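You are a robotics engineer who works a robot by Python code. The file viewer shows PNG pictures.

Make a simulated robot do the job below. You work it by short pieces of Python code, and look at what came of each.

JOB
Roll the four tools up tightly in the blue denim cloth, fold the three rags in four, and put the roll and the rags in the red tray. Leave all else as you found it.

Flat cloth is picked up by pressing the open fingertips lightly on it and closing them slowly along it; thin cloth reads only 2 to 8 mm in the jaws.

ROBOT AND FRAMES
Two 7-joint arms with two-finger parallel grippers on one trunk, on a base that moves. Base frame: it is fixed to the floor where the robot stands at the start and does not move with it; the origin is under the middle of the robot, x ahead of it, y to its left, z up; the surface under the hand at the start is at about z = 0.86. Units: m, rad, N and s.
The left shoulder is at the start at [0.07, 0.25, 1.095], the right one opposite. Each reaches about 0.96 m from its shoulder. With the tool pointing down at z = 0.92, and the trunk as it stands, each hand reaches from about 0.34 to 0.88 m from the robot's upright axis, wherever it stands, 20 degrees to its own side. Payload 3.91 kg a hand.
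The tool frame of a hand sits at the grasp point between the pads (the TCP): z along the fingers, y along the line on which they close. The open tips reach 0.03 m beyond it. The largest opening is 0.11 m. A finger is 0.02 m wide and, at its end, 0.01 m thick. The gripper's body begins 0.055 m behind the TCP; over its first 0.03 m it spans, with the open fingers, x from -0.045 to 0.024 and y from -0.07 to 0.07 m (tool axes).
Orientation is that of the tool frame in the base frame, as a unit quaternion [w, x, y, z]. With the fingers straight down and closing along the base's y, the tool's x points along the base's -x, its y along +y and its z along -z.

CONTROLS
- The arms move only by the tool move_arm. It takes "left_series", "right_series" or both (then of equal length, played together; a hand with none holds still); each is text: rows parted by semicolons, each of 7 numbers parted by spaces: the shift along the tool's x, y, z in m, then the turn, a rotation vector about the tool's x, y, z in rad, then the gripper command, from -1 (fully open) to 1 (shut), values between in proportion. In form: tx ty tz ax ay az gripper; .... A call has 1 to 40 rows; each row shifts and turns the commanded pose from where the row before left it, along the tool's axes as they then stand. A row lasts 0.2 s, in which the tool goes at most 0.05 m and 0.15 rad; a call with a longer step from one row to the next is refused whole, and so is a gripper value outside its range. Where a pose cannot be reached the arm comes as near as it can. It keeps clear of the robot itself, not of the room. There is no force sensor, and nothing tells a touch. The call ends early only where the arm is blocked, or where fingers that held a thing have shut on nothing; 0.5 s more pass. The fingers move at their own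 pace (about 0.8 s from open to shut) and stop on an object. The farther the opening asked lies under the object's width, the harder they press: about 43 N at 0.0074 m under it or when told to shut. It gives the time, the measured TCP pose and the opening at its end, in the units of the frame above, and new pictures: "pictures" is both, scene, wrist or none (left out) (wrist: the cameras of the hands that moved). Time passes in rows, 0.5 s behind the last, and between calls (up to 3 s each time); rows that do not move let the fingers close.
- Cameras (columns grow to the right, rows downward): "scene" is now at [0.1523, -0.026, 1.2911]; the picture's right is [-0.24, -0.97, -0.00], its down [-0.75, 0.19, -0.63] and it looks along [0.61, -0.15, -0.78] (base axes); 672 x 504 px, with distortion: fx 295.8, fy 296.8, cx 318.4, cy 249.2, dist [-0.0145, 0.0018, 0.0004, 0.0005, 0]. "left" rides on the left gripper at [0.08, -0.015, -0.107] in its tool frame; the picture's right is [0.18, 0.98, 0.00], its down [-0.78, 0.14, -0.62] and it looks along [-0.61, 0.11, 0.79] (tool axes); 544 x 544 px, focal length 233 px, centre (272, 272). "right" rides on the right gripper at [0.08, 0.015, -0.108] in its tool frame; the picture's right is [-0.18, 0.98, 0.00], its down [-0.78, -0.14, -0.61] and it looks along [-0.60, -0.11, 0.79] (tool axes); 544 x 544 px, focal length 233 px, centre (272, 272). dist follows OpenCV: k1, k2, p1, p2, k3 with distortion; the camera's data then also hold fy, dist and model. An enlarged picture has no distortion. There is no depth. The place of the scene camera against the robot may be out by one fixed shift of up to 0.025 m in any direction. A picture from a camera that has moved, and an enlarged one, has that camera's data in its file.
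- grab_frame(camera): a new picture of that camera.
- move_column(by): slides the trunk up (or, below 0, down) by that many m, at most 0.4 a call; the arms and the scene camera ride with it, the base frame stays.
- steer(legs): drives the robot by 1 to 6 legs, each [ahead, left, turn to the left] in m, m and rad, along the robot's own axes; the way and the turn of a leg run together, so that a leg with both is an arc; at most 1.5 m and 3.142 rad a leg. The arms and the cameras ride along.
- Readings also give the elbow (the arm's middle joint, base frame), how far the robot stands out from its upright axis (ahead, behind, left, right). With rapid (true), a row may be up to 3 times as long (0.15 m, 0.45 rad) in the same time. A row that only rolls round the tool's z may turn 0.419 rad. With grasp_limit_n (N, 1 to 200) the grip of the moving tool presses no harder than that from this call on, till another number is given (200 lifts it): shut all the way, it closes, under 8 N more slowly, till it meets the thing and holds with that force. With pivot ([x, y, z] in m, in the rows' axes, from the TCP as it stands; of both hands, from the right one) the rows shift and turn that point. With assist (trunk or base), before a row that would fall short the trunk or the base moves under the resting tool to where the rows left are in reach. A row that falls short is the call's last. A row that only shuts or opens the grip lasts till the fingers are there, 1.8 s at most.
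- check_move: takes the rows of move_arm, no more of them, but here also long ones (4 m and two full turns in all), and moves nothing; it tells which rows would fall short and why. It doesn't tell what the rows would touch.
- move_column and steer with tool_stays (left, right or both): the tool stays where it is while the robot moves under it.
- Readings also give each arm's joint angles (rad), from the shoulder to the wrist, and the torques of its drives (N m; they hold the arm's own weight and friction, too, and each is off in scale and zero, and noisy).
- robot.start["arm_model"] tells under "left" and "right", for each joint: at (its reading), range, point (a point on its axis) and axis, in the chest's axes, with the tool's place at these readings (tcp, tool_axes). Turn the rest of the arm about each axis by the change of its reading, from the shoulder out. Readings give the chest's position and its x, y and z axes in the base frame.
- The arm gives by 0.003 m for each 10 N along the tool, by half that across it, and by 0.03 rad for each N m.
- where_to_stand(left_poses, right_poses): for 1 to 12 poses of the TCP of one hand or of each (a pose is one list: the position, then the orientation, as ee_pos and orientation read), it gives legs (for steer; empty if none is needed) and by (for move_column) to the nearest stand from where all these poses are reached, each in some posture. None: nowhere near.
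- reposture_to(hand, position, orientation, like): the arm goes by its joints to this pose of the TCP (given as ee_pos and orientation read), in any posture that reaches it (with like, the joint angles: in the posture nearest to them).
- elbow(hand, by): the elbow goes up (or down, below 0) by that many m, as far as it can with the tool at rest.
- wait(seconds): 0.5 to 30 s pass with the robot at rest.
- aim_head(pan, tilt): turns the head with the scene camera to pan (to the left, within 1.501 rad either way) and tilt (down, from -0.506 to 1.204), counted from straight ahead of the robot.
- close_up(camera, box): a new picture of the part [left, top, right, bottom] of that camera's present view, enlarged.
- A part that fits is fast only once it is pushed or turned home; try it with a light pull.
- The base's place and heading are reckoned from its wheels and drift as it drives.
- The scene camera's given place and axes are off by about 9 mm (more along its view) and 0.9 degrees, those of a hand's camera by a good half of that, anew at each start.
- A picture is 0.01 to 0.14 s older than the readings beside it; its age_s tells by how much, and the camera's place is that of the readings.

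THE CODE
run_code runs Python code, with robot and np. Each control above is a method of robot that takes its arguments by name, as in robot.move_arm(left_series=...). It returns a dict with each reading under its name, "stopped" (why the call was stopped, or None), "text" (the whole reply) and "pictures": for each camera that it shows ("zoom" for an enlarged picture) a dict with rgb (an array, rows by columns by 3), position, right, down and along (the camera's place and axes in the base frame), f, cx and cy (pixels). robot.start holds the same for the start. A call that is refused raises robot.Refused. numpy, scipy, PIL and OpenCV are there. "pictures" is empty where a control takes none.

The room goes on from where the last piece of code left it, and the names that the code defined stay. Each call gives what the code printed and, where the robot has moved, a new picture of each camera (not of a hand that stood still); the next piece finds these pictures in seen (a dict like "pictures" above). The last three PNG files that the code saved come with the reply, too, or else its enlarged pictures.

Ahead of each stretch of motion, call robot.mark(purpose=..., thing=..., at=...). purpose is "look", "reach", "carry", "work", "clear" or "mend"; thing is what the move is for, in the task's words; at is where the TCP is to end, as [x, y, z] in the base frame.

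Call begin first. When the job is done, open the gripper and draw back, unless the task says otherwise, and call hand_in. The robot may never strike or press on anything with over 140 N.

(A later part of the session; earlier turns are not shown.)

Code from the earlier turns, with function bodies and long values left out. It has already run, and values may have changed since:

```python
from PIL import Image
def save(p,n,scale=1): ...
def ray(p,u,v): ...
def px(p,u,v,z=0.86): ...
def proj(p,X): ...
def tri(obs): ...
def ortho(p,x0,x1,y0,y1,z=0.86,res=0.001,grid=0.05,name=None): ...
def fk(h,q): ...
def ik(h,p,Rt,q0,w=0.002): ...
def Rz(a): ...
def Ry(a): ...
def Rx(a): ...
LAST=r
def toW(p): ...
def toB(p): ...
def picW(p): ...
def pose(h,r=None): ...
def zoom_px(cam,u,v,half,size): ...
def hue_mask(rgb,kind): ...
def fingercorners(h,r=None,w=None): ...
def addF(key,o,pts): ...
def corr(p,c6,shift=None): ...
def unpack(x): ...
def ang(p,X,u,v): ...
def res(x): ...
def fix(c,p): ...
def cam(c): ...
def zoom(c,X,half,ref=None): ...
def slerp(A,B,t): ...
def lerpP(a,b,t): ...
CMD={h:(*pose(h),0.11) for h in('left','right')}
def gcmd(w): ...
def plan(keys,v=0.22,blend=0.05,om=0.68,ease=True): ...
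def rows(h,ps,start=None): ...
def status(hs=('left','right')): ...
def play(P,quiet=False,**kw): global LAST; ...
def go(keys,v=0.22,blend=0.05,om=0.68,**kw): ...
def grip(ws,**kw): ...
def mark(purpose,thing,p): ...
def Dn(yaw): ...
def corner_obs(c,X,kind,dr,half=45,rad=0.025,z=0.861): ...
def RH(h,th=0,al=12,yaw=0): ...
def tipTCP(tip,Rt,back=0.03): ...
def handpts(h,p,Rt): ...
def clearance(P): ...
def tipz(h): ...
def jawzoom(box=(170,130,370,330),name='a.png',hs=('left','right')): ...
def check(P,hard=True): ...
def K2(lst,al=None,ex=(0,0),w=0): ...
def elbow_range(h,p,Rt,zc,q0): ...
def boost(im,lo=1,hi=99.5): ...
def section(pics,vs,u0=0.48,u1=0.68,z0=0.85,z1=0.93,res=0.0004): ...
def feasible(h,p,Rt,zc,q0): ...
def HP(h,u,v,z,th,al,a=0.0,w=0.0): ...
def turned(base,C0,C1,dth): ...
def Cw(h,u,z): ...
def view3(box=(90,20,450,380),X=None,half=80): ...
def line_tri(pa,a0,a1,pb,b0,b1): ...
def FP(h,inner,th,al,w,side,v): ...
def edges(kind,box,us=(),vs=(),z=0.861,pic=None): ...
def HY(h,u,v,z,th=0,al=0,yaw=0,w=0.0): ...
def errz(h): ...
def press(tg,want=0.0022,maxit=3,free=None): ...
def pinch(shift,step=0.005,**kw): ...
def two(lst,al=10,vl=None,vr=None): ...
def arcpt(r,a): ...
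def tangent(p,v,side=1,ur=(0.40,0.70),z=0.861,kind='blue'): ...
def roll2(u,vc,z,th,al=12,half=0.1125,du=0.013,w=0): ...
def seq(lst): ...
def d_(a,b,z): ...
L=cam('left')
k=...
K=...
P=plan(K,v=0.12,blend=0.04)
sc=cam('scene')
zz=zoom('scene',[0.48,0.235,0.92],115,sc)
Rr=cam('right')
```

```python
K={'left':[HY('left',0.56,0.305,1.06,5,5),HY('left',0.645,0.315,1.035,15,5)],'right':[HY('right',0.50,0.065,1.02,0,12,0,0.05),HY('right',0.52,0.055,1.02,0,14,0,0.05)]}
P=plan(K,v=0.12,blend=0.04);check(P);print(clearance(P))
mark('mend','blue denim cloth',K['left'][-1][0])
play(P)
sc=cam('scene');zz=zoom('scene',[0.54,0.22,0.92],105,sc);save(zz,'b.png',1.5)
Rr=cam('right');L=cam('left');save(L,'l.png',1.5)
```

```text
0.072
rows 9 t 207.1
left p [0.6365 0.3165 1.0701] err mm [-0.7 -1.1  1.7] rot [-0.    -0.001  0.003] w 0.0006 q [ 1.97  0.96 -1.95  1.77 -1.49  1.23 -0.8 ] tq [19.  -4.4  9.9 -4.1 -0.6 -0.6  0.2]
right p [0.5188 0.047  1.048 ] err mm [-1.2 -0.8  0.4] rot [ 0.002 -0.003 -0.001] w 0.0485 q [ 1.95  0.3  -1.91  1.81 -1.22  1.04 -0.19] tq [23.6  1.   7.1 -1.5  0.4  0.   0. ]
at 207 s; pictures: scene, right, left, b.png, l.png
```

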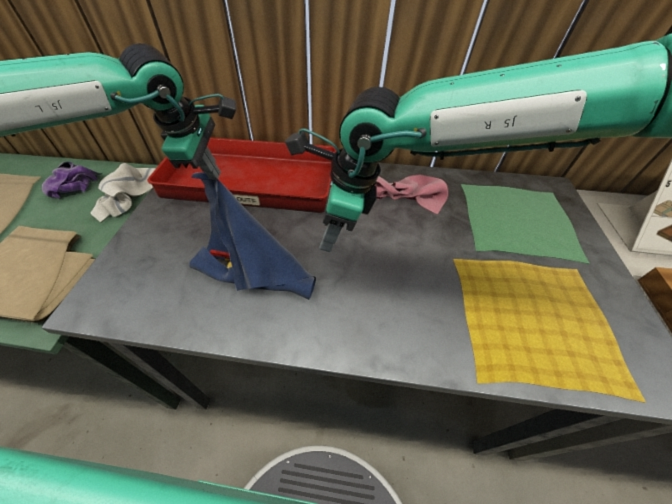

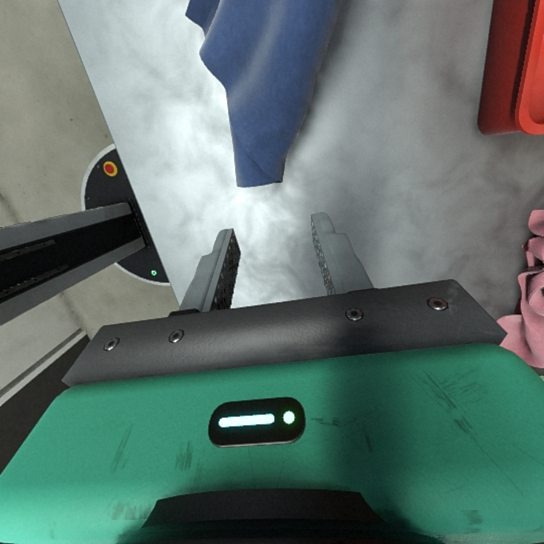

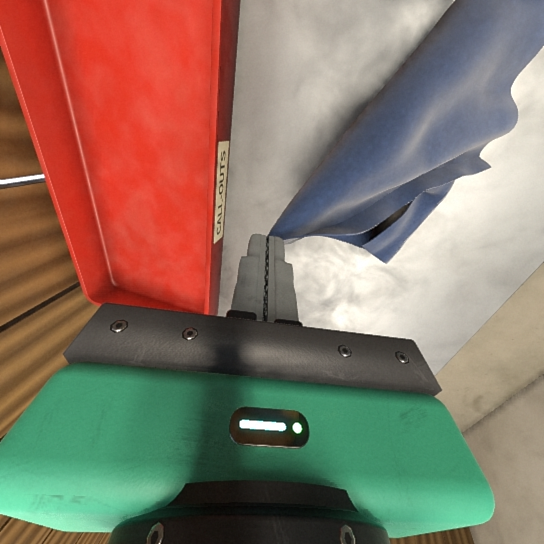

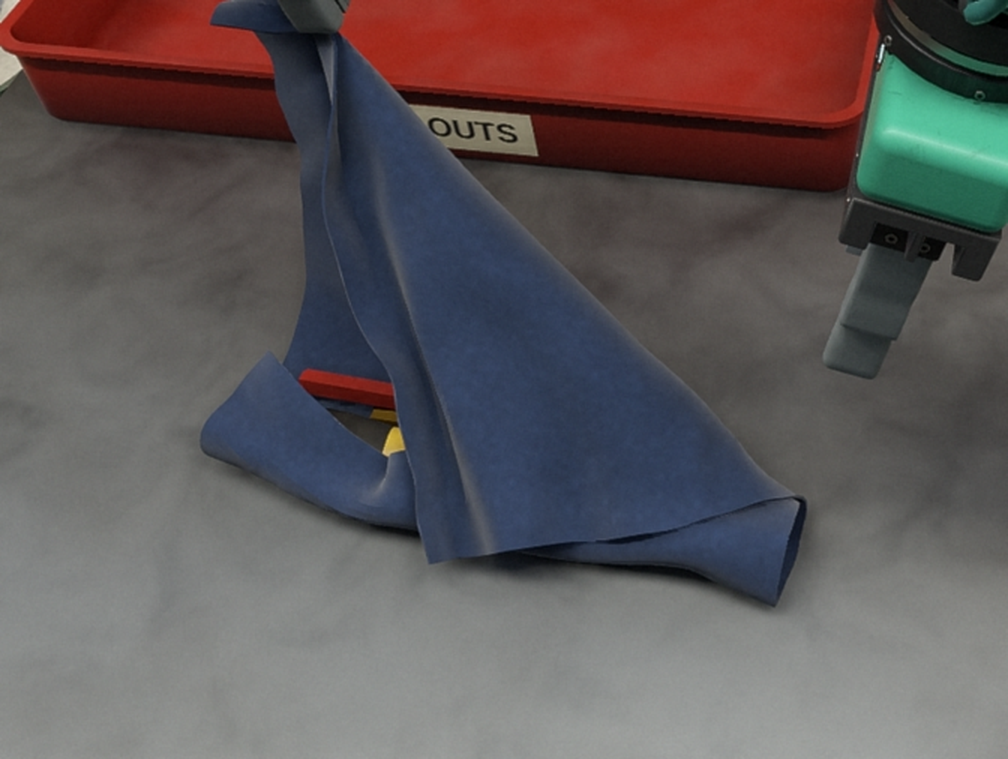

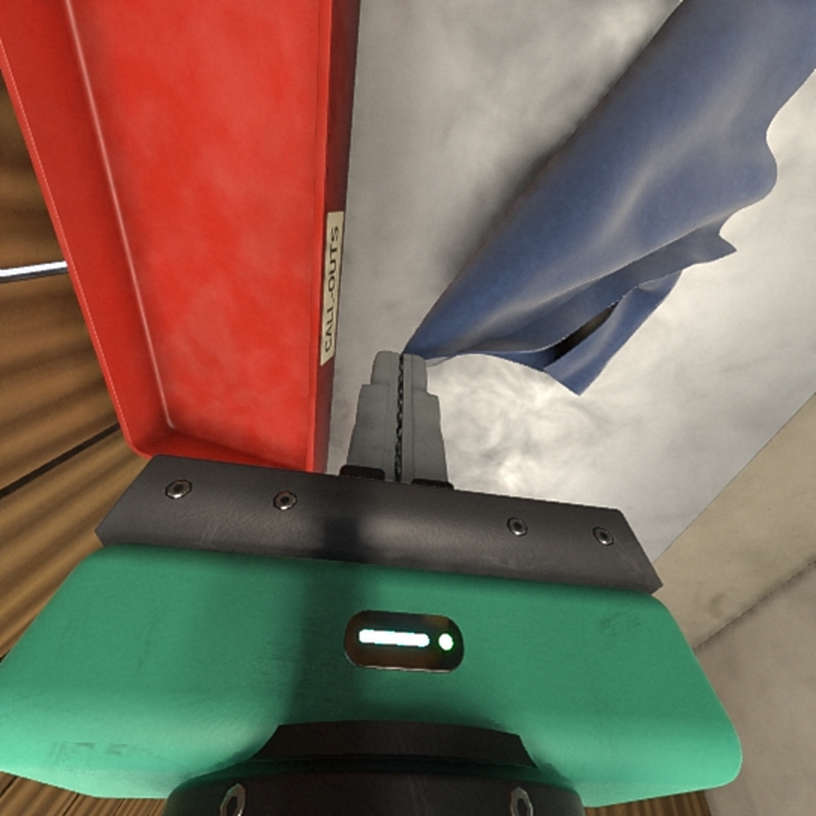

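```python
X,e=tri([(zz,430/1.5,562/1.5),(L,736/1.5,251/1.5)]);print(X,e)
print(proj(Rr,X))
X2,e=tri([(zz,776/1.5,605/1.5),(Rr,238,187)]);print('front fold right',X2,e)
X3,e=tri([(zz,203/1.5,445/1.5),(L,580/1.5,394/1.5)]);print('front fold left',X3,e)
save(Rr,'r.png',1.8)
z4=zoom('scene',X,45,sc);Image.fromarray(boost(z4['rgb'])).save('c.png')
```

```text
[0.4627 0.2386 0.8833] [np.float64(7.940801260102346e-05), np.float64(7.940801260092792e-05)]
[[178.6314   0.9112]]
front fold right [0.4734 0.0816 0.8682] [np.float64(0.00423333005827462), np.float64(0.004233330058274685)]
front fold left [0.5096 0.3665 0.883 ] [np.float64(0.00019271978308865774), np.float64(0.00019271978308869672)]
at 207 s; pictures: r.png, c.png
```

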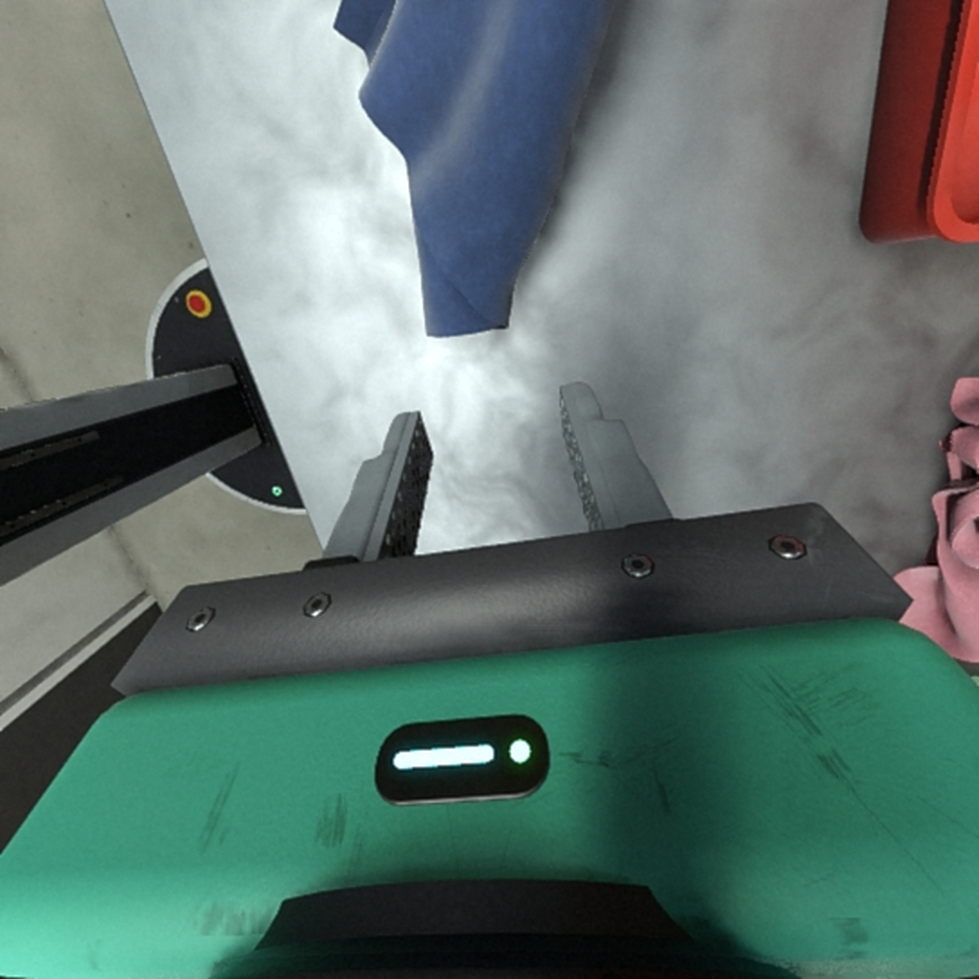

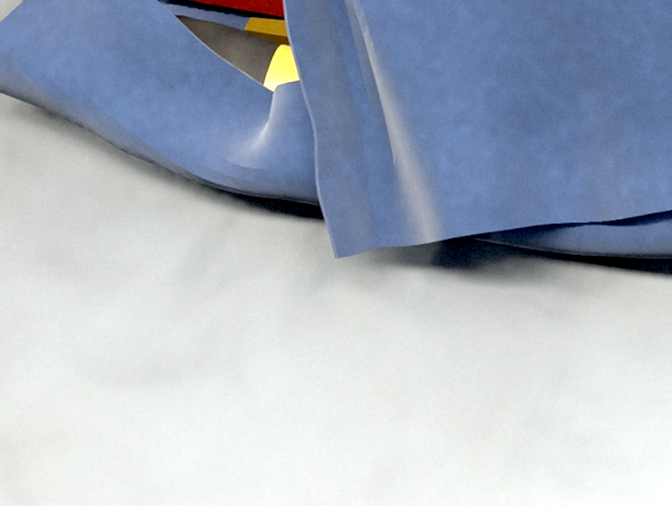

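```python
K={'left':[HY('left',0.595,0.315,0.985,5,12)],'right':[HY('right',0.425,0.16,0.93,0,14,0,0.028)]}
P=plan(K,v=0.1,blend=0.04);check(P);print(clearance(P))
mark('mend','blue denim cloth',K['right'][-1][0])
play(P)
sc=cam('scene');zz=zoom('scene',[0.48,0.22,0.90],105,sc);save(zz,'b.png',1.5)
Rr=cam('right');L=cam('left');save(L,'l.png',1.5)
```

```text
0.112
rows 10 t 209.6
left p [0.5922 0.3206 1.0197] err mm [-0.3 -0.6  1. ] rot [ 0.005 -0.004  0.004] w 0.0006 q [ 1.88  1.03 -1.94  1.8  -1.35  1.23 -0.87] tq [18.4 -3.8  9.4 -3.6 -0.2 -0.4  0.1]
right p [0.4232 0.1524 0.9575] err mm [-1.8 -0.4 -0.1] rot [-0.001  0.003 -0.001] w 0.0283 q [ 1.88 -0.01 -1.99  1.85 -1.42  0.86  0.2 ] tq [22.4  3.8  6.6 -0.5  0.2 -0.   0.1]
at 210 s; pictures: scene, right, left, b.png, l.png
```

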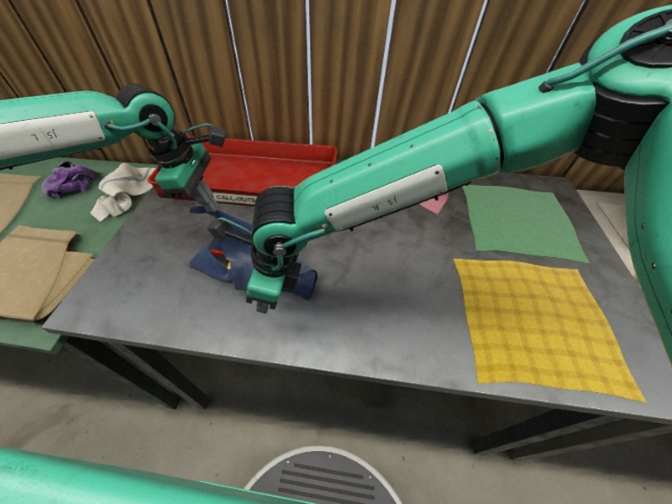

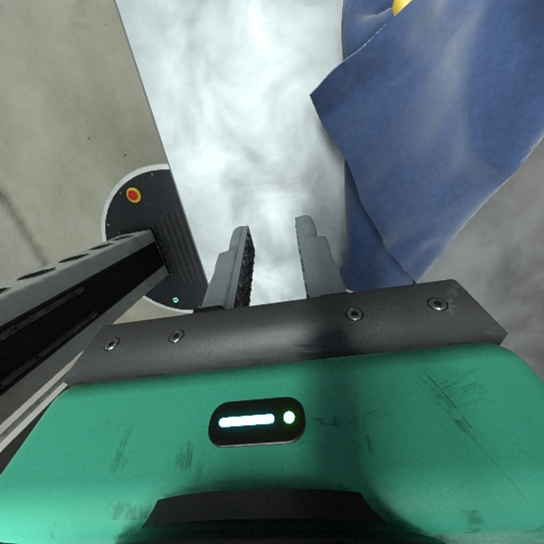

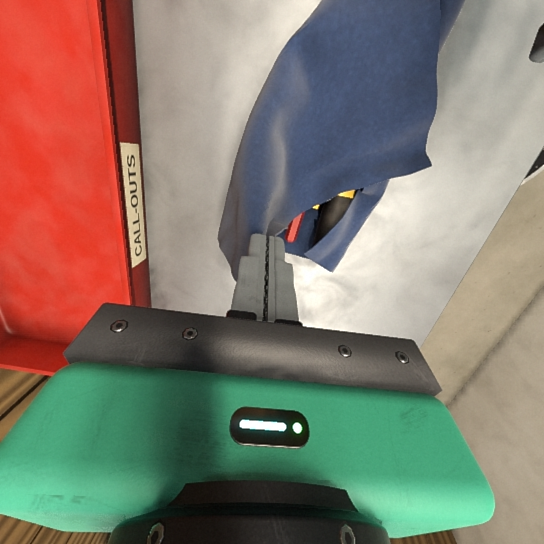

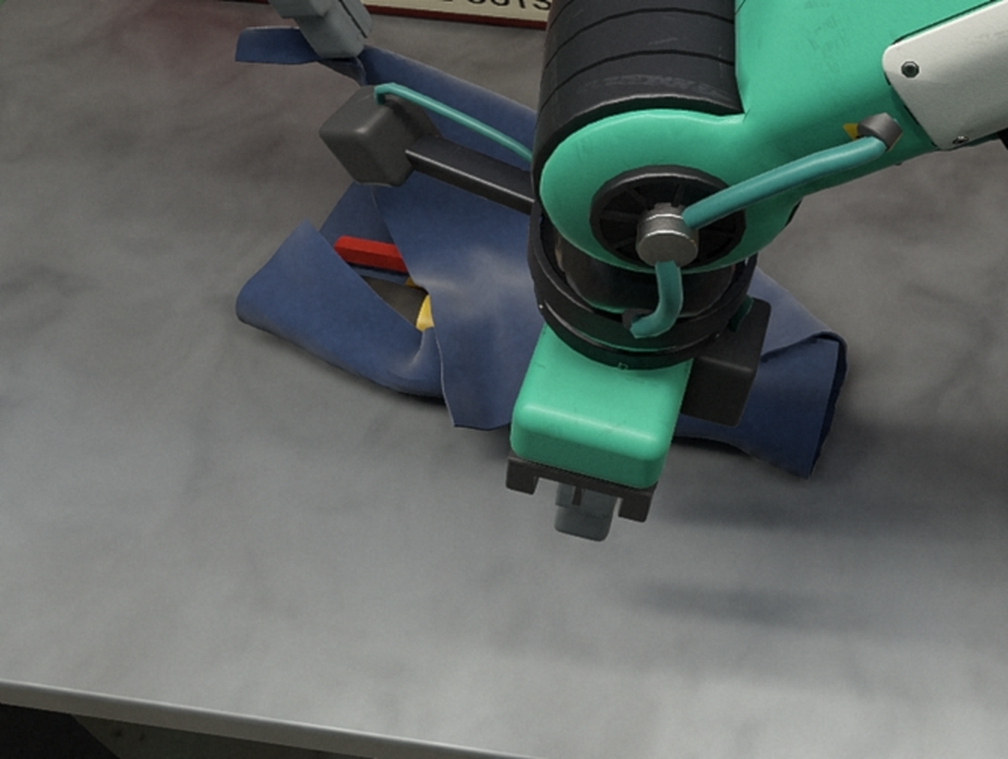

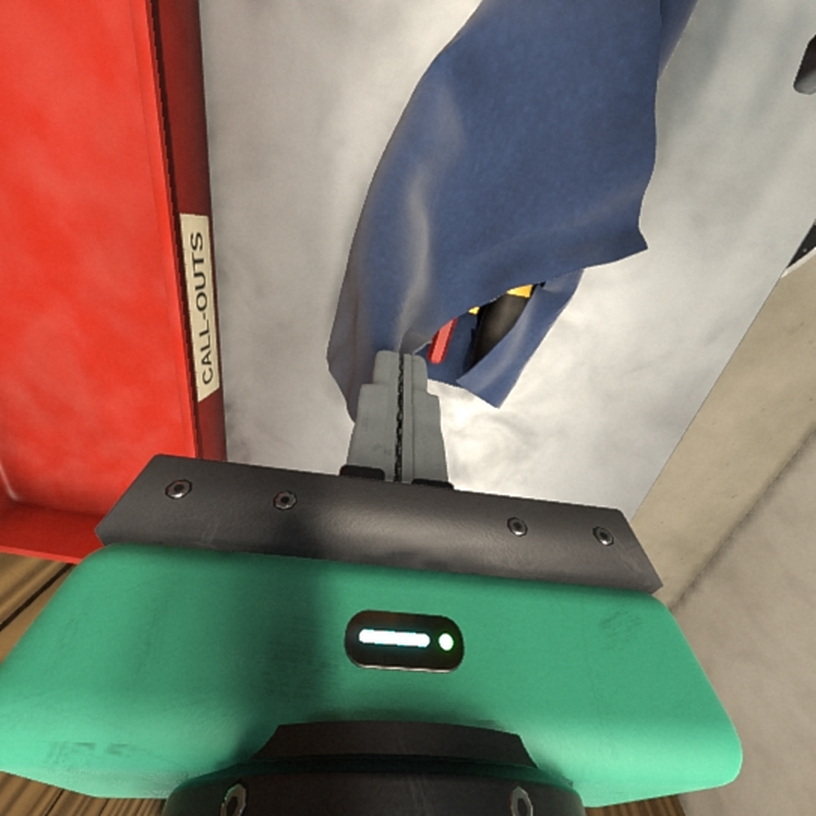

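```python
print(tri([(zz,455/1.5,427/1.5),(L,647/1.5,249/1.5)]),tri([(zz,455/1.5,427/1.5),(Rr,310,95)]),tri([(L,647/1.5,249/1.5),(Rr,310,95)]))
a=ortho(L,0.42,0.66,0.06,0.40,z=0.885,res=0.0005,grid=0.02)
b=ortho(Rr,0.42,0.66,0.06,0.40,z=0.885,res=0.0005,grid=0.02)
Image.fromarray(np.vstack([a,b])).save('a.png')
for th in (40,45,50,55):
    for al in (0,8):
        t=HY('right',0.465,0.225,0.885,th,al,0,0.04)
        print(th,al,feasible('right',t[0],t[1],1.195,np.array(LAST['right_joint angles'])))
```

```text
(array([0.4559, 0.2382, 0.8955]), [np.float64(1.636613355525247e-05), np.float64(1.6366133555269117e-05)]) (array([0.4577, 0.2358, 0.8942]), [np.float64(0.0031368952745067574), np.float64(0.0031368952745066)]) (array([0.4577, 0.2355, 0.8962]), [np.float64(0.003102262375939542), np.float64(0.0031022623759394703)])
40 0 (np.True_, array([ 1.6006, -0.3498, -1.9698,  1.6354, -2.1987,  1.4966,  0.567 ]))
40 8 (np.True_, array([ 1.7411, -0.3446, -2.0726,  1.7261, -2.2061,  1.2692,  0.7037]))
45 0 (np.True_, array([ 1.5305, -0.3487, -1.9579,  1.6458, -2.3309,  1.5965,  0.5697]))
45 8 (np.True_, array([ 1.6858, -0.3485, -2.0682,  1.7364, -2.3159,  1.3733,  0.7194]))
50 0 (np.True_, array([ 1.4691, -0.3514, -1.958 ,  1.6505, -2.4552,  1.6817,  0.5661]))
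50 8 (np.True_, array([ 1.6257, -0.3514, -2.0674,  1.7411, -2.4261,  1.4751,  0.7197]))
55 0 (np.True_, array([ 1.4016, -0.3514, -1.9588,  1.6496, -2.5882,  1.7622,  0.5461]))
55 8 (np.True_, array([ 1.5589, -0.3513, -2.068 ,  1.7401, -2.5419,  1.5736,  0.7033]))
at 210 s; pictures: a.png
```

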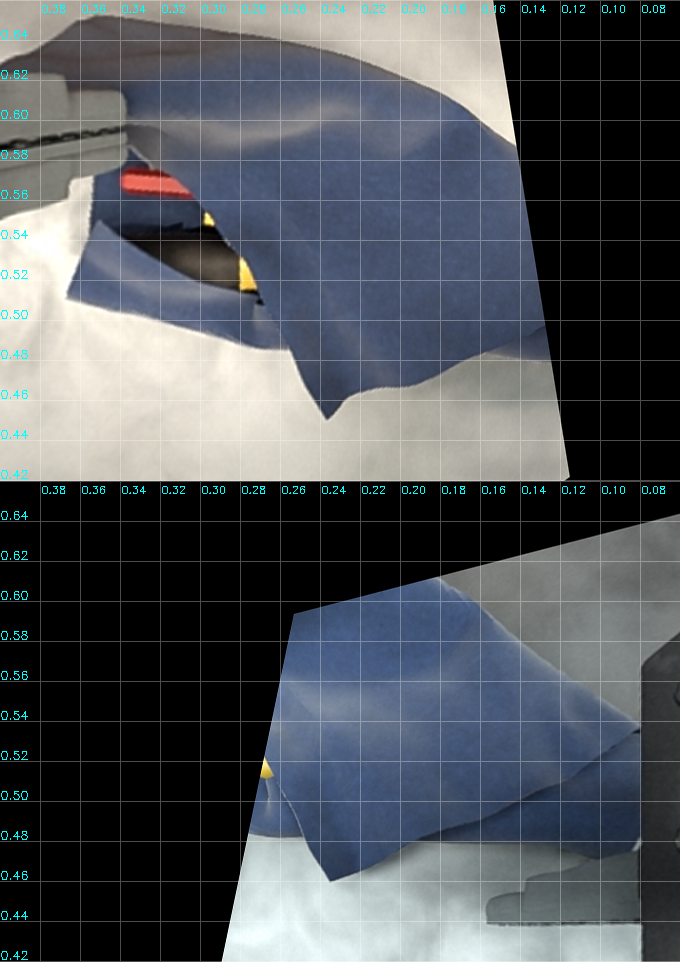

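```python
k=[HY('right',0.445,0.225,0.90,50,8,0,0.036),HY('right',0.489,0.231,0.896,50,8,0,0.036)]
P=plan({'right':k},v=[0.12,0.06],blend=0.012);check(P);print(clearance(P))
mark('mend','blue denim cloth',k[-1][0])
play(P)
Z=jawzoom(hs=('right',));L=cam('left');save(zoom('left',[0.47,0.235,0.895],50,L),'l.png',1.3)
```

```text
0.112
rows 11 t 212.3
right p [0.4647 0.2259 0.9136] err mm [-1.6 -0.9  0. ] rot [-0.003  0.004 -0.002] w 0.0344 q [ 1.68 -0.34 -2.06  1.72 -2.39  1.43  0.7 ] tq [19.7  2.   6.2 -0.1 -0.4  0.8  0.1]
at 212 s; pictures: scene, right, a.png, l.png
```

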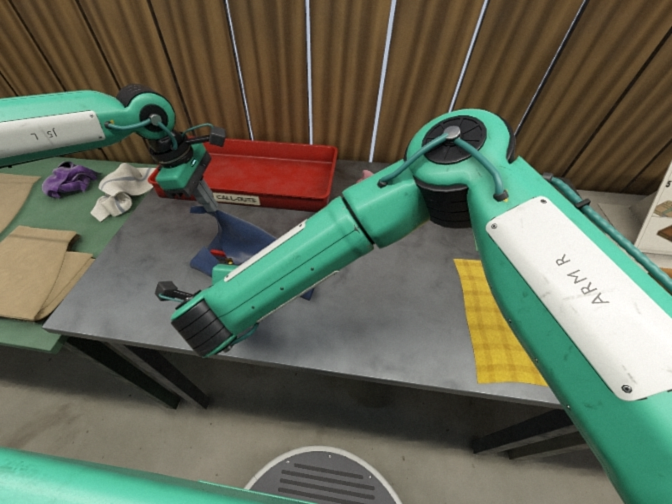

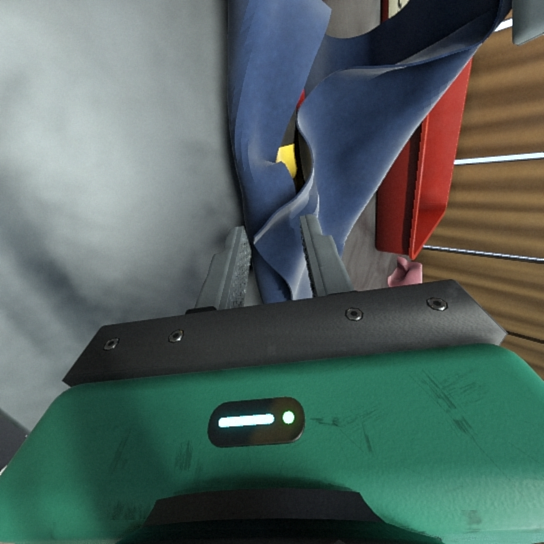

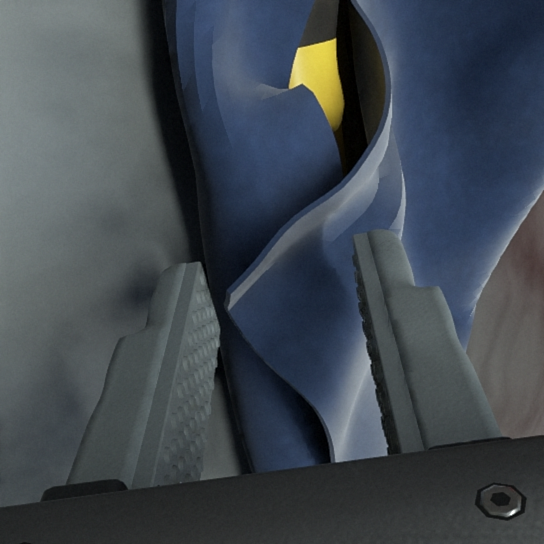

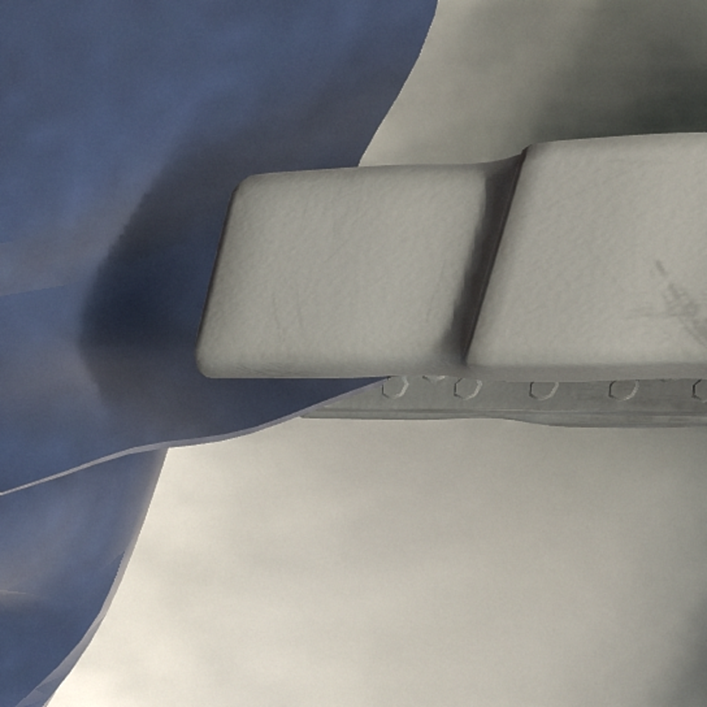

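```python
go({'right':[HY('right',0.490,0.231,0.907,50,8,0,0.0)]},v=0.035)
grip({'right':0})
assert LAST['right_width']>0.0003
K={'left':[HY('left',0.62,0.32,1.01,5,12),HY('left',0.68,0.325,1.02,0,8),HY('left',0.765,0.32,0.945,-5,5)],
   'right':[HY('right',0.50,0.18,0.985,25,12),HY('right',0.60,0.10,1.03,0,10),HY('right',0.745,0.085,0.945,-10,5)]}
P=plan(K,v=0.15,blend=0.05);check(P);print(clearance(P))
mark('mend','blue denim cloth',K['right'][-1][0])
play(P)
sc=cam('scene');zz=zoom('scene',[0.58,0.22,0.88],105,sc);save(zz,'b.png',1.5)
```

```text
rows 6 t 213.8
right p [0.4659 0.2263 0.9239] err mm [-1.4 -0.5 -0.7] rot [-0.003  0.005 -0.003] w 0.0015 q [ 1.66 -0.32 -2.03  1.73 -2.4   1.46  0.67] tq [21.   2.8  6.9  0.5 -0.4  0.7 -0. ]
rows 1 t 214.1
right p [0.4659 0.2262 0.9239] err mm [-1.3 -0.6 -0.7] rot [-0.002  0.006 -0.001] w 0.0015 q [ 1.66 -0.32 -2.03  1.73 -2.4   1.46  0.67] tq [20.4  2.1  6.7  0.9 -0.4  0.8  0. ]
check: right hand would fall short: row 15 (row 15: joint 2, 4 at its end (1 is at the shoulder); short by 0.004 m and 0.0 rad; no clear posture reaches the last pose from here; it does with the base 0.1 m ahead and 0.0 to the left; it does with the tool turned by [0.401, -0.314, -0.105] rad about the base axes; with assist the robot looks for a place from which the rows are in reach)
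Traceback (most recent call last):
  File "code91", line 7, in <module>
    P=plan(K,v=0.15,blend=0.05);check(P);print(clearance(P))
                                ~~~~~^^^
  File "code26", line 6, in check
    if hard: raise RuntimeError('not in reach')
             ^^^^^^^^^^^^^^^^^^^^^^^^^^^^^^^^^^
RuntimeError: not in reach
at 214 s; pictures: scene, right
```

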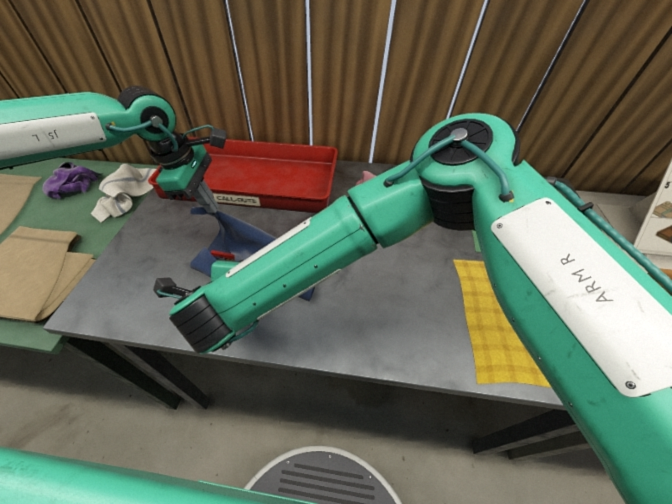

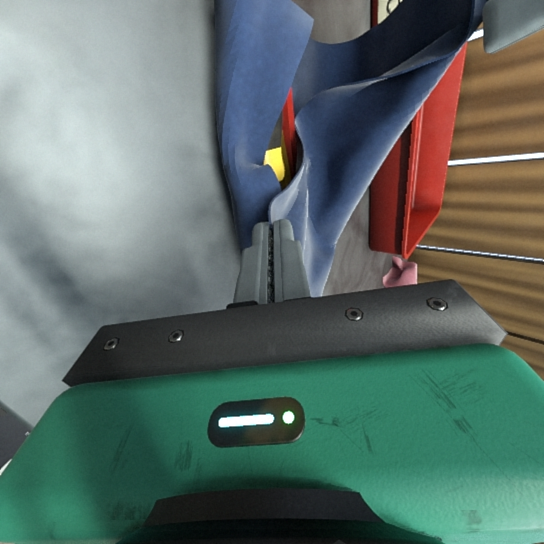

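```python
K={'left':[HY('left',0.63,0.32,1.01,5,12),HY('left',0.68,0.32,0.985,5,8),HY('left',0.718,0.315,0.876,5,5)],
   'right':[HY('right',0.51,0.18,0.98,25,12),HY('right',0.61,0.10,1.005,8,10),HY('right',0.695,0.082,0.876,5,8)]}
P=plan(K,v=0.15,blend=0.05);check(P);print(clearance(P))
mark('mend','blue denim cloth',K['right'][-1][0])
play(P)
sc=cam('scene');zz=zoom('scene',[0.58,0.22,0.88],100,sc);save(zz,'b.png',1.5)
```

```text
0.061
rows 14 t 217.4
left p [0.7153 0.3159 0.9114] err mm [-0.  -1.7  1.1] rot [-0.003  0.002  0.003] w 0.0006 q [ 1.68  0.71 -2.    1.32 -1.37  1.12 -1.02] tq [24.5  0.3  8.1 -3.2 -0.4 -0.4  0.2]
right p [0.6911 0.0772 0.9039] err mm [-1.3 -0.6 -0.2] rot [-0.    -0.005  0.004] w 0.0015 q [ 1.5   0.07 -1.74  1.12 -1.57  1.22 -0.52] tq [29.4  1.   5.9  1.   0.2  0.2  0.1]
at 218 s; pictures: scene, right, left, b.png
```

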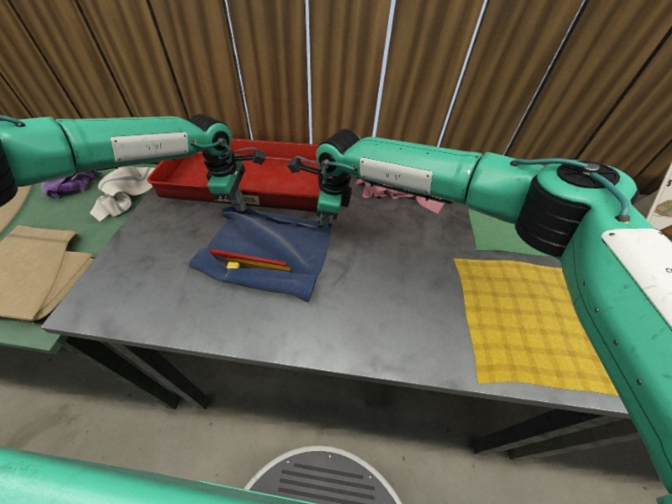

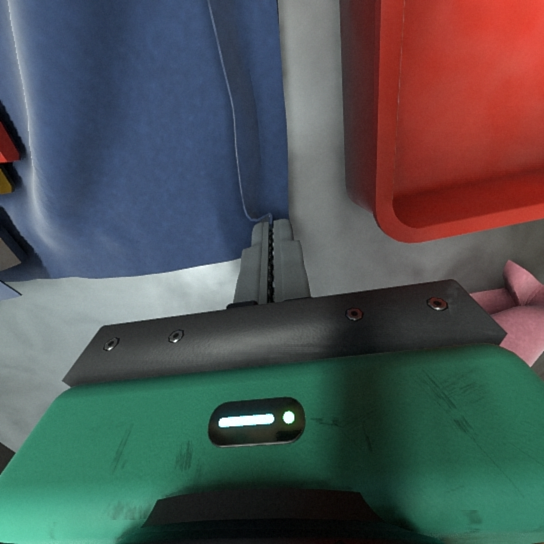

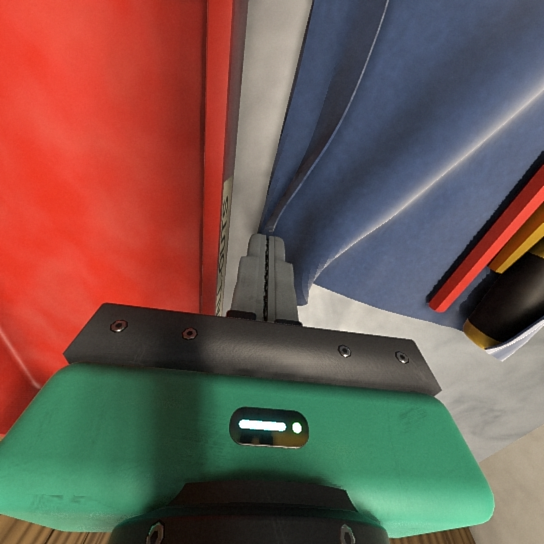

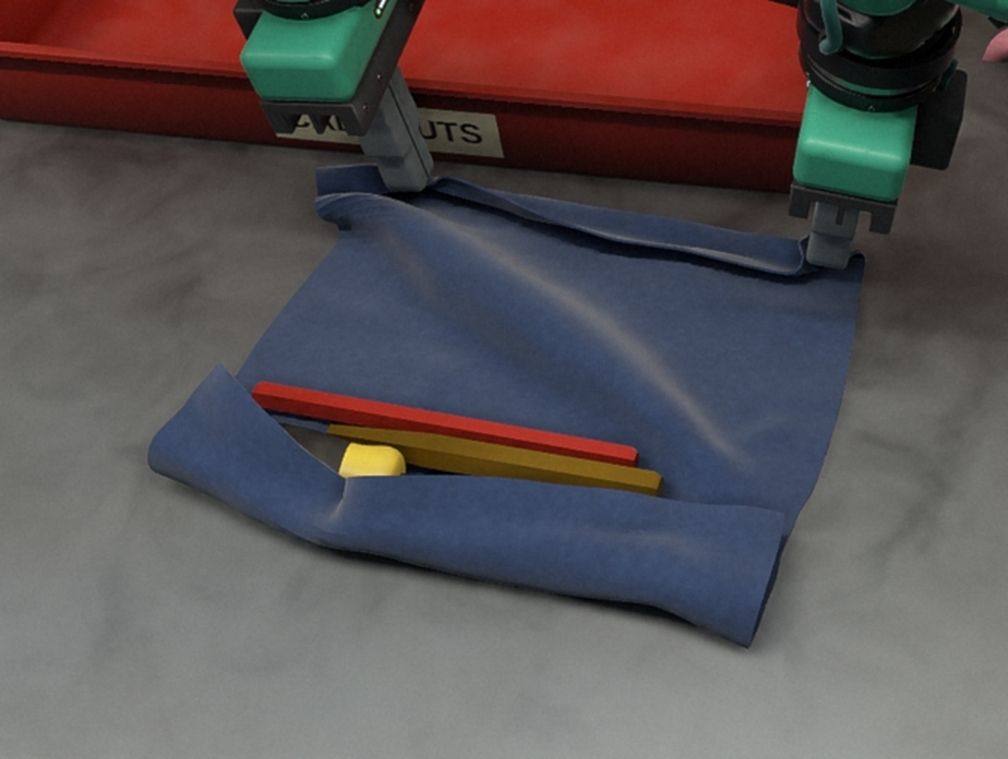

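```python
K={'left':[HY('left',0.712,0.315,0.878,5,5,0,0.016),HY('left',0.712,0.315,0.925,5,5,0,0.024),HY('left',0.58,0.385,0.965,0,5,0,0.02)],
   'right':[HY('right',0.699,0.082,0.878,5,8,0,0.016),HY('right',0.705,0.082,0.925,5,8,0,0.028),HY('right',0.57,0.09,0.965,0,8,0,0.03)]}
P=plan(K,v=[0.04,0.1,0.2],blend=[0,0.025]);check(P);print(clearance(P))
mark('mend','blue denim cloth',K['right'][-1][0])
play(P)
sc=cam('scene');zz=zoom('scene',[0.58,0.22,0.88],100,sc);save(zz,'b.png',1.5)
L=cam('left');Rr=cam('right')
a=ortho(L,0.44,0.76,0.04,0.42,z=0.87,res=0.0005,grid=0.02)
b=ortho(Rr,0.44,0.76,0.04,0.42,z=0.87,res=0.0005,grid=0.02)
Image.fromarray(np.hstack([a,b])).save('a.png')
a=ortho(zz,0.44,0.76,0.04,0.42,z=0.87,res=0.0004,grid=0.02,name='c.png')
```

```text
0.059
rows 9 t 219.8
left p [0.5803 0.3862 1.0005] err mm [ 0.3 -1.4  1.1] rot [ 0.    -0.003  0.002] w 0.0217 q [ 1.9   1.08 -2.02  1.75 -1.38  1.34 -0.96] tq [17.  -4.2  9.3 -2.5 -0.1 -0.2  0.3]
right p [0.5689 0.0841 0.9932] err mm [-1.1 -1.7 -0. ] rot [ 0.004 -0.001 -0.001] w 0.0285 q [ 1.64  0.19 -1.69  1.56 -1.48  1.32 -0.21] tq [26.   0.9  8.1  0.4  0.4  0.1 -0. ]
at 220 s; pictures: scene, right, left, b.png, a.png, c.png
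```

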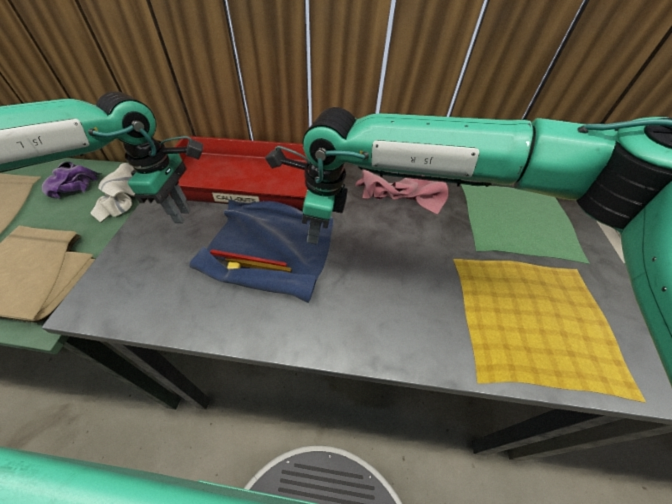

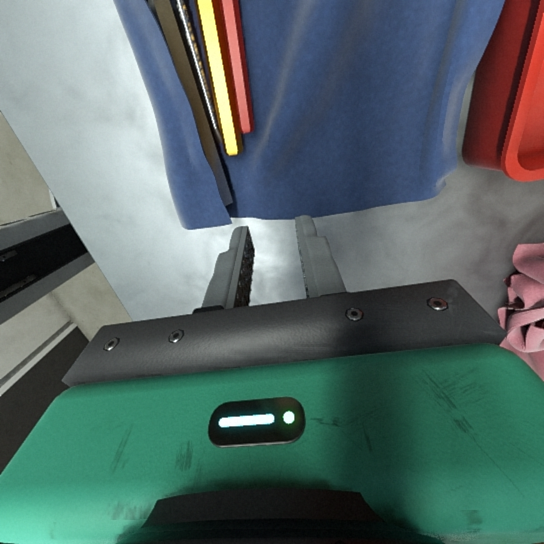

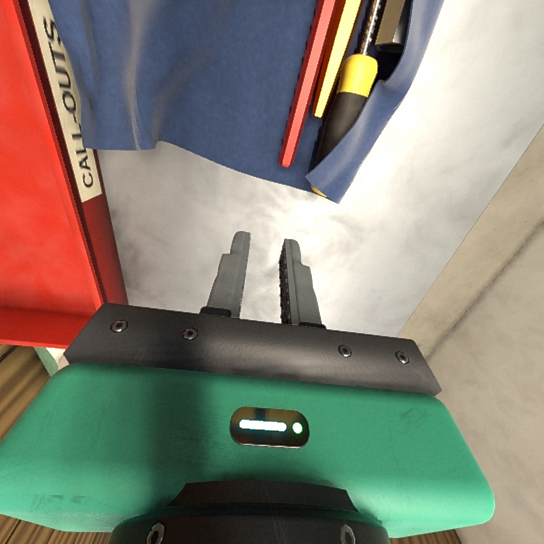

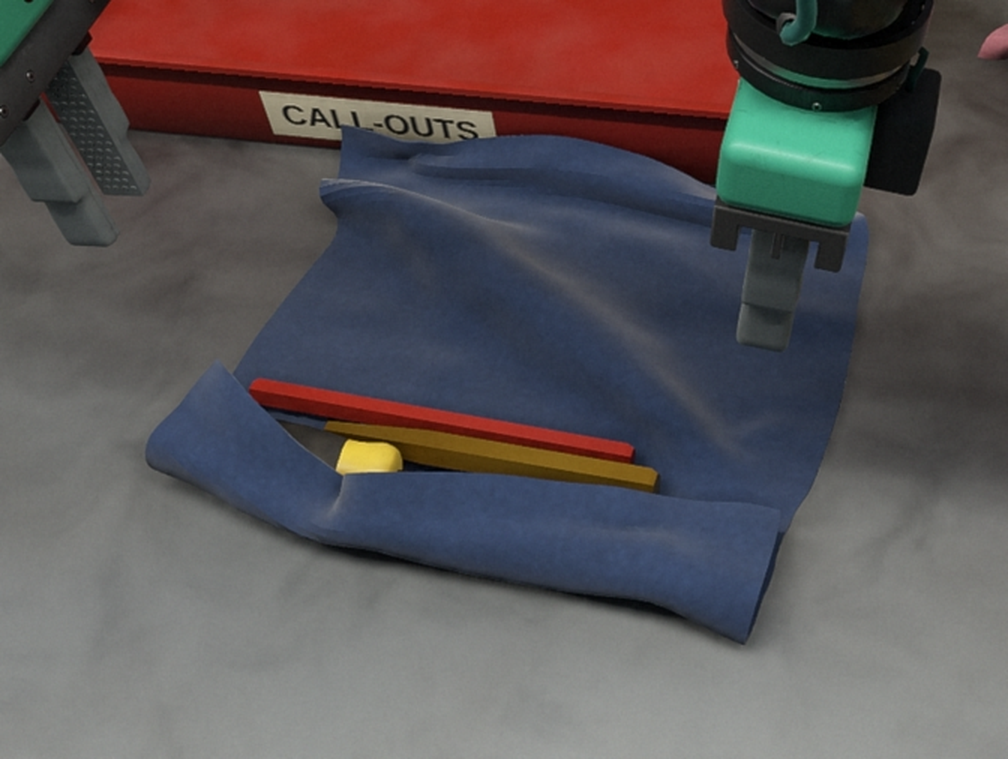

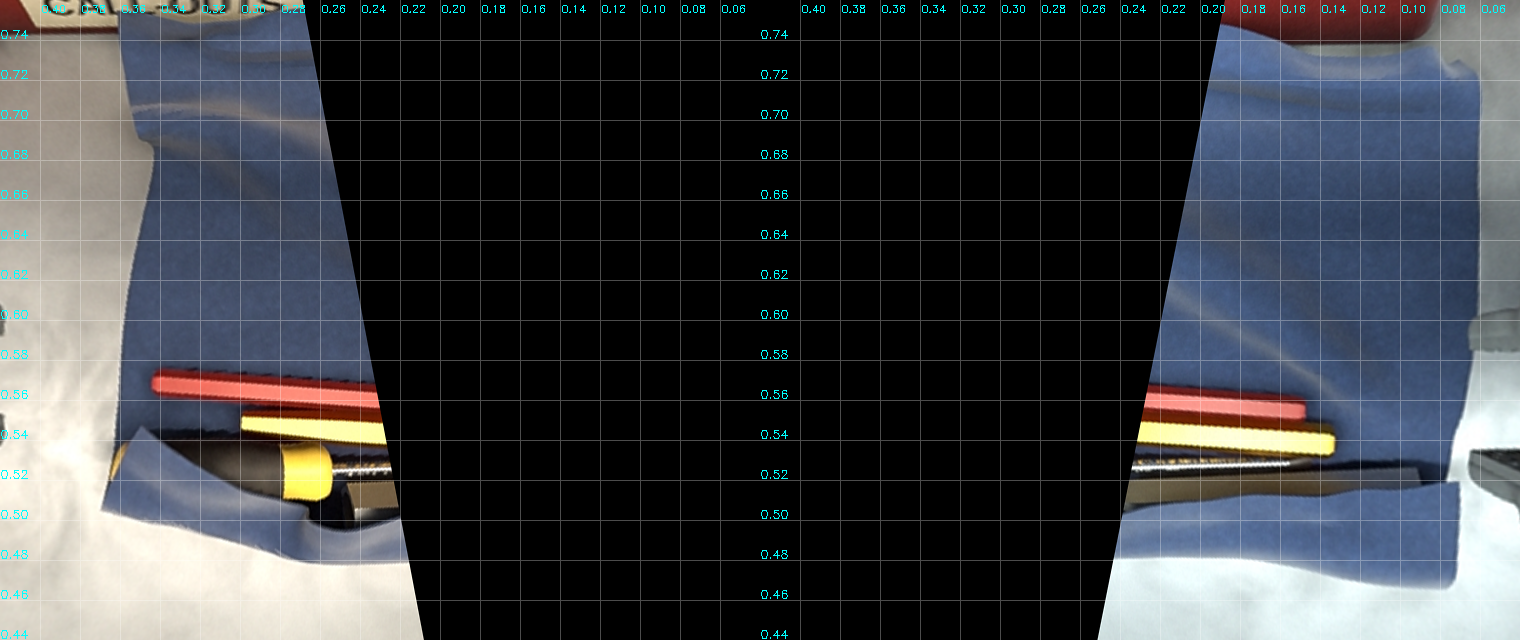

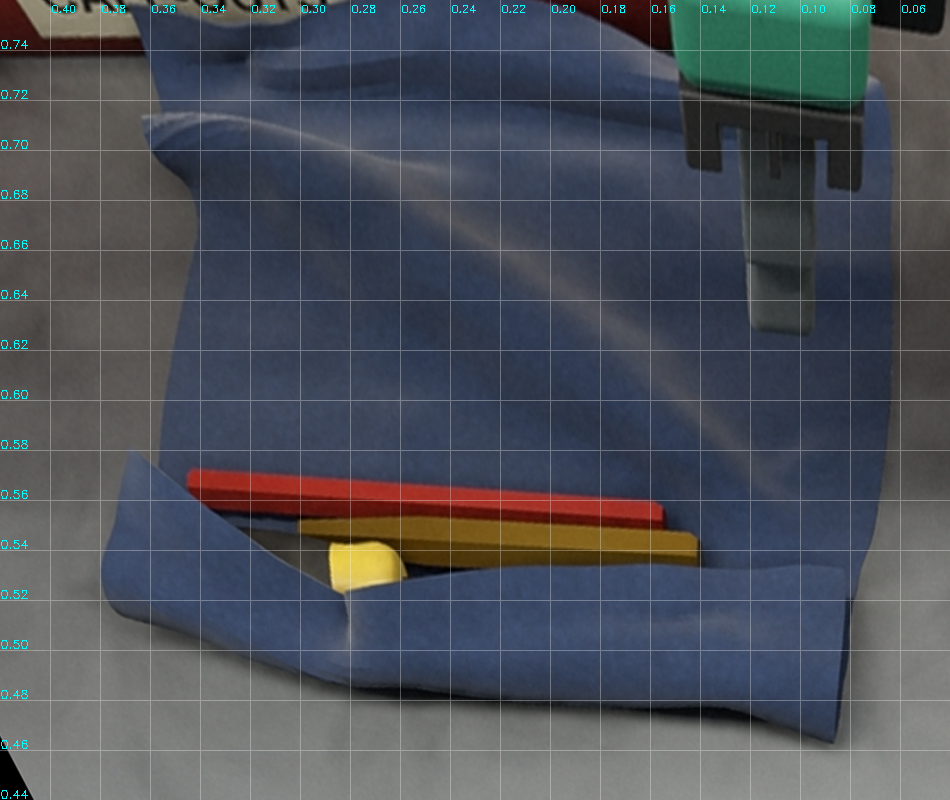

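```python
zl=zoom('left',[0.52,0.31,0.885],60,L);zr=zoom('right',[0.51,0.13,0.885],70,Rr)
Image.fromarray(np.hstack([boost(zl['rgb']),boost(zr['rgb'])])).resize((1632,816),Image.LANCZOS).save('a.png')
print('left corner',tri([(zz,221/1.5,363/1.5),(L,306,176)]))
print('right corner',tri([(zz,779/1.5,507/1.5),(Rr,231,223)]))
```

```text
left corner (array([0.5522, 0.3434, 0.9037]), [np.float64(0.0004306672349593442), np.float64(0.00043066723495926903)])
right corner (array([0.5227, 0.0786, 0.8879]), [np.float64(0.0026012229530696907), np.float64(0.0026012229530697267)])
at 220 s; pictures: a.png
```

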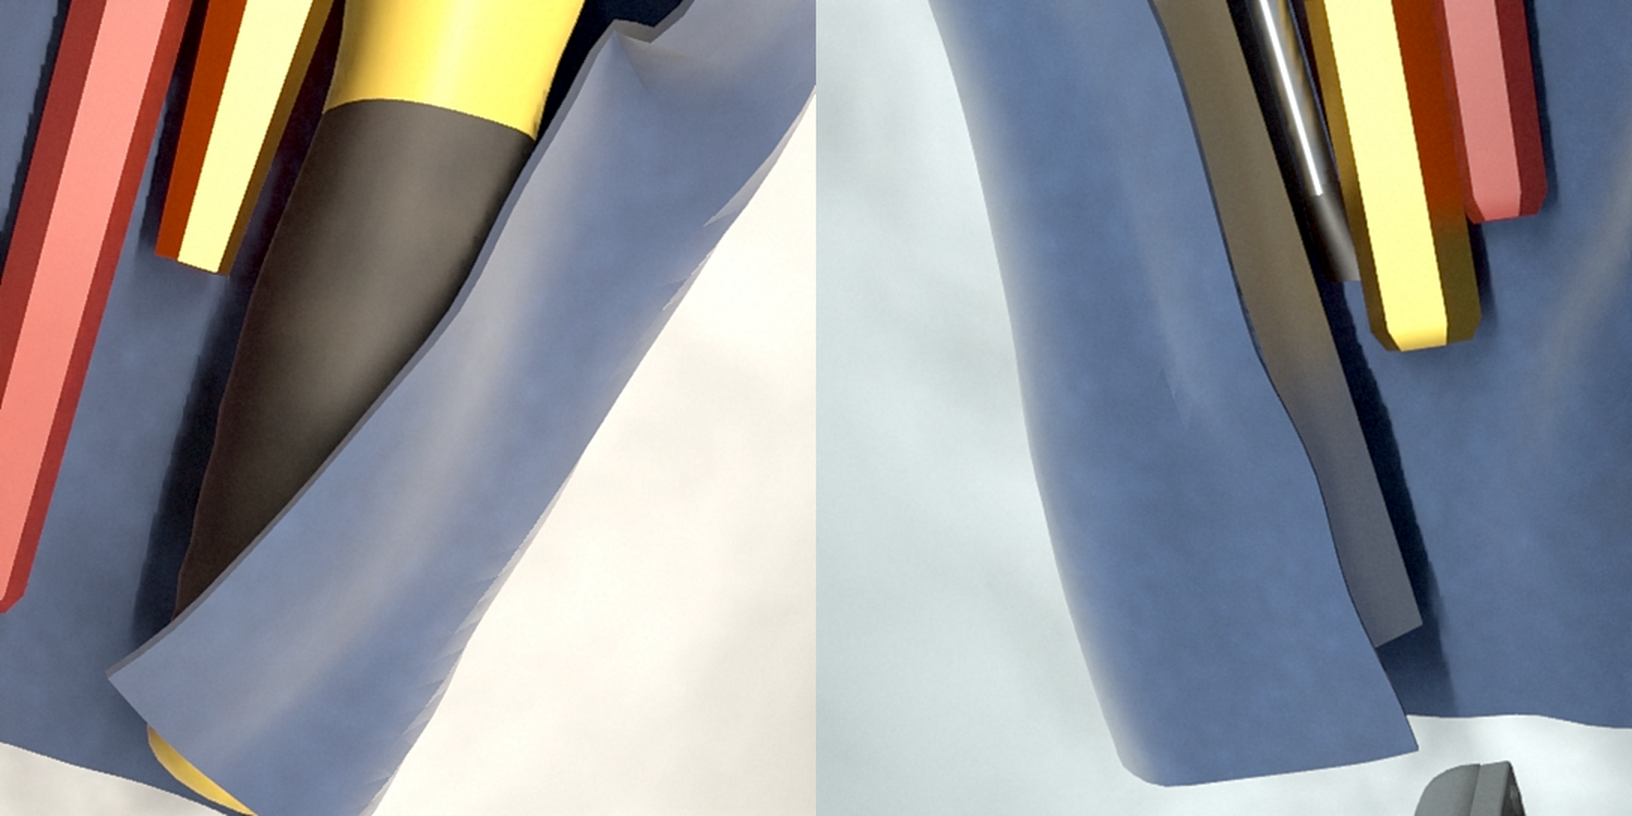

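```python
K={'left':[HY('left',0.56,0.31,0.925,0,3),HY('left',0.552,0.31,0.896,0,3),HY('left',0.495,0.31,0.895,0,3),HY('left',0.47,0.31,0.874,0,3),HY('left',0.44,0.31,0.868,0,3),HY('left',0.43,0.325,0.90,0,3)],
   'right':[HY('right',0.548,0.078,0.91,0,5),HY('right',0.545,0.078,0.875,0,5),HY('right',0.48,0.079,0.873,0,5),HY('right',0.445,0.082,0.869,0,5),HY('right',0.405,0.085,0.867,0,5),HY('right',0.395,0.085,0.90,0,5)]}
P=plan(K,v=[0.15,0.08,0.08,0.08,0.08,0.1],blend=[0.015,0.005,0.008,0.008,0.008]);check(P);print(clearance(P))
mark('mend','blue denim cloth',K['right'][-1][0])
play(P)
sc=cam('scene');zz=zoom('scene',[0.53,0.22,0.88],105,sc);save(zz,'b.png',1.5)
L=cam('left');Rr=cam('right')
a=ortho(L,0.38,0.62,0.04,0.42,z=0.862,res=0.0005,grid=0.02)
b=ortho(Rr,0.38,0.62,0.04,0.42,z=0.862,res=0.0005,grid=0.02)
Image.fromarray(np.hstack([a,b])).save('a.png')
```

```text
0.044
rows 17 t 223.7
left p [0.4296 0.3252 0.9356] err mm [-0.4 -1.3  1.1] rot [-0.006  0.     0.004] w 0.0 q [ 1.86  1.23 -2.12  2.25 -1.64  1.25 -0.57] tq [12.7 -3.8  7.8 -1.2 -0.1 -0.2  0.1]
right p [0.3941 0.0814 0.9287] err mm [-0.9 -1.   0.3] rot [ 0.004  0.002 -0.004] w 0.0 q [ 1.58  0.16 -1.79  2.   -1.68  1.28  0.29] tq [22.2  0.5  7.2  2.1  0.4  0.3  0. ]
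at 224 s; pictures: scene, right, left, b.png, a.png
```

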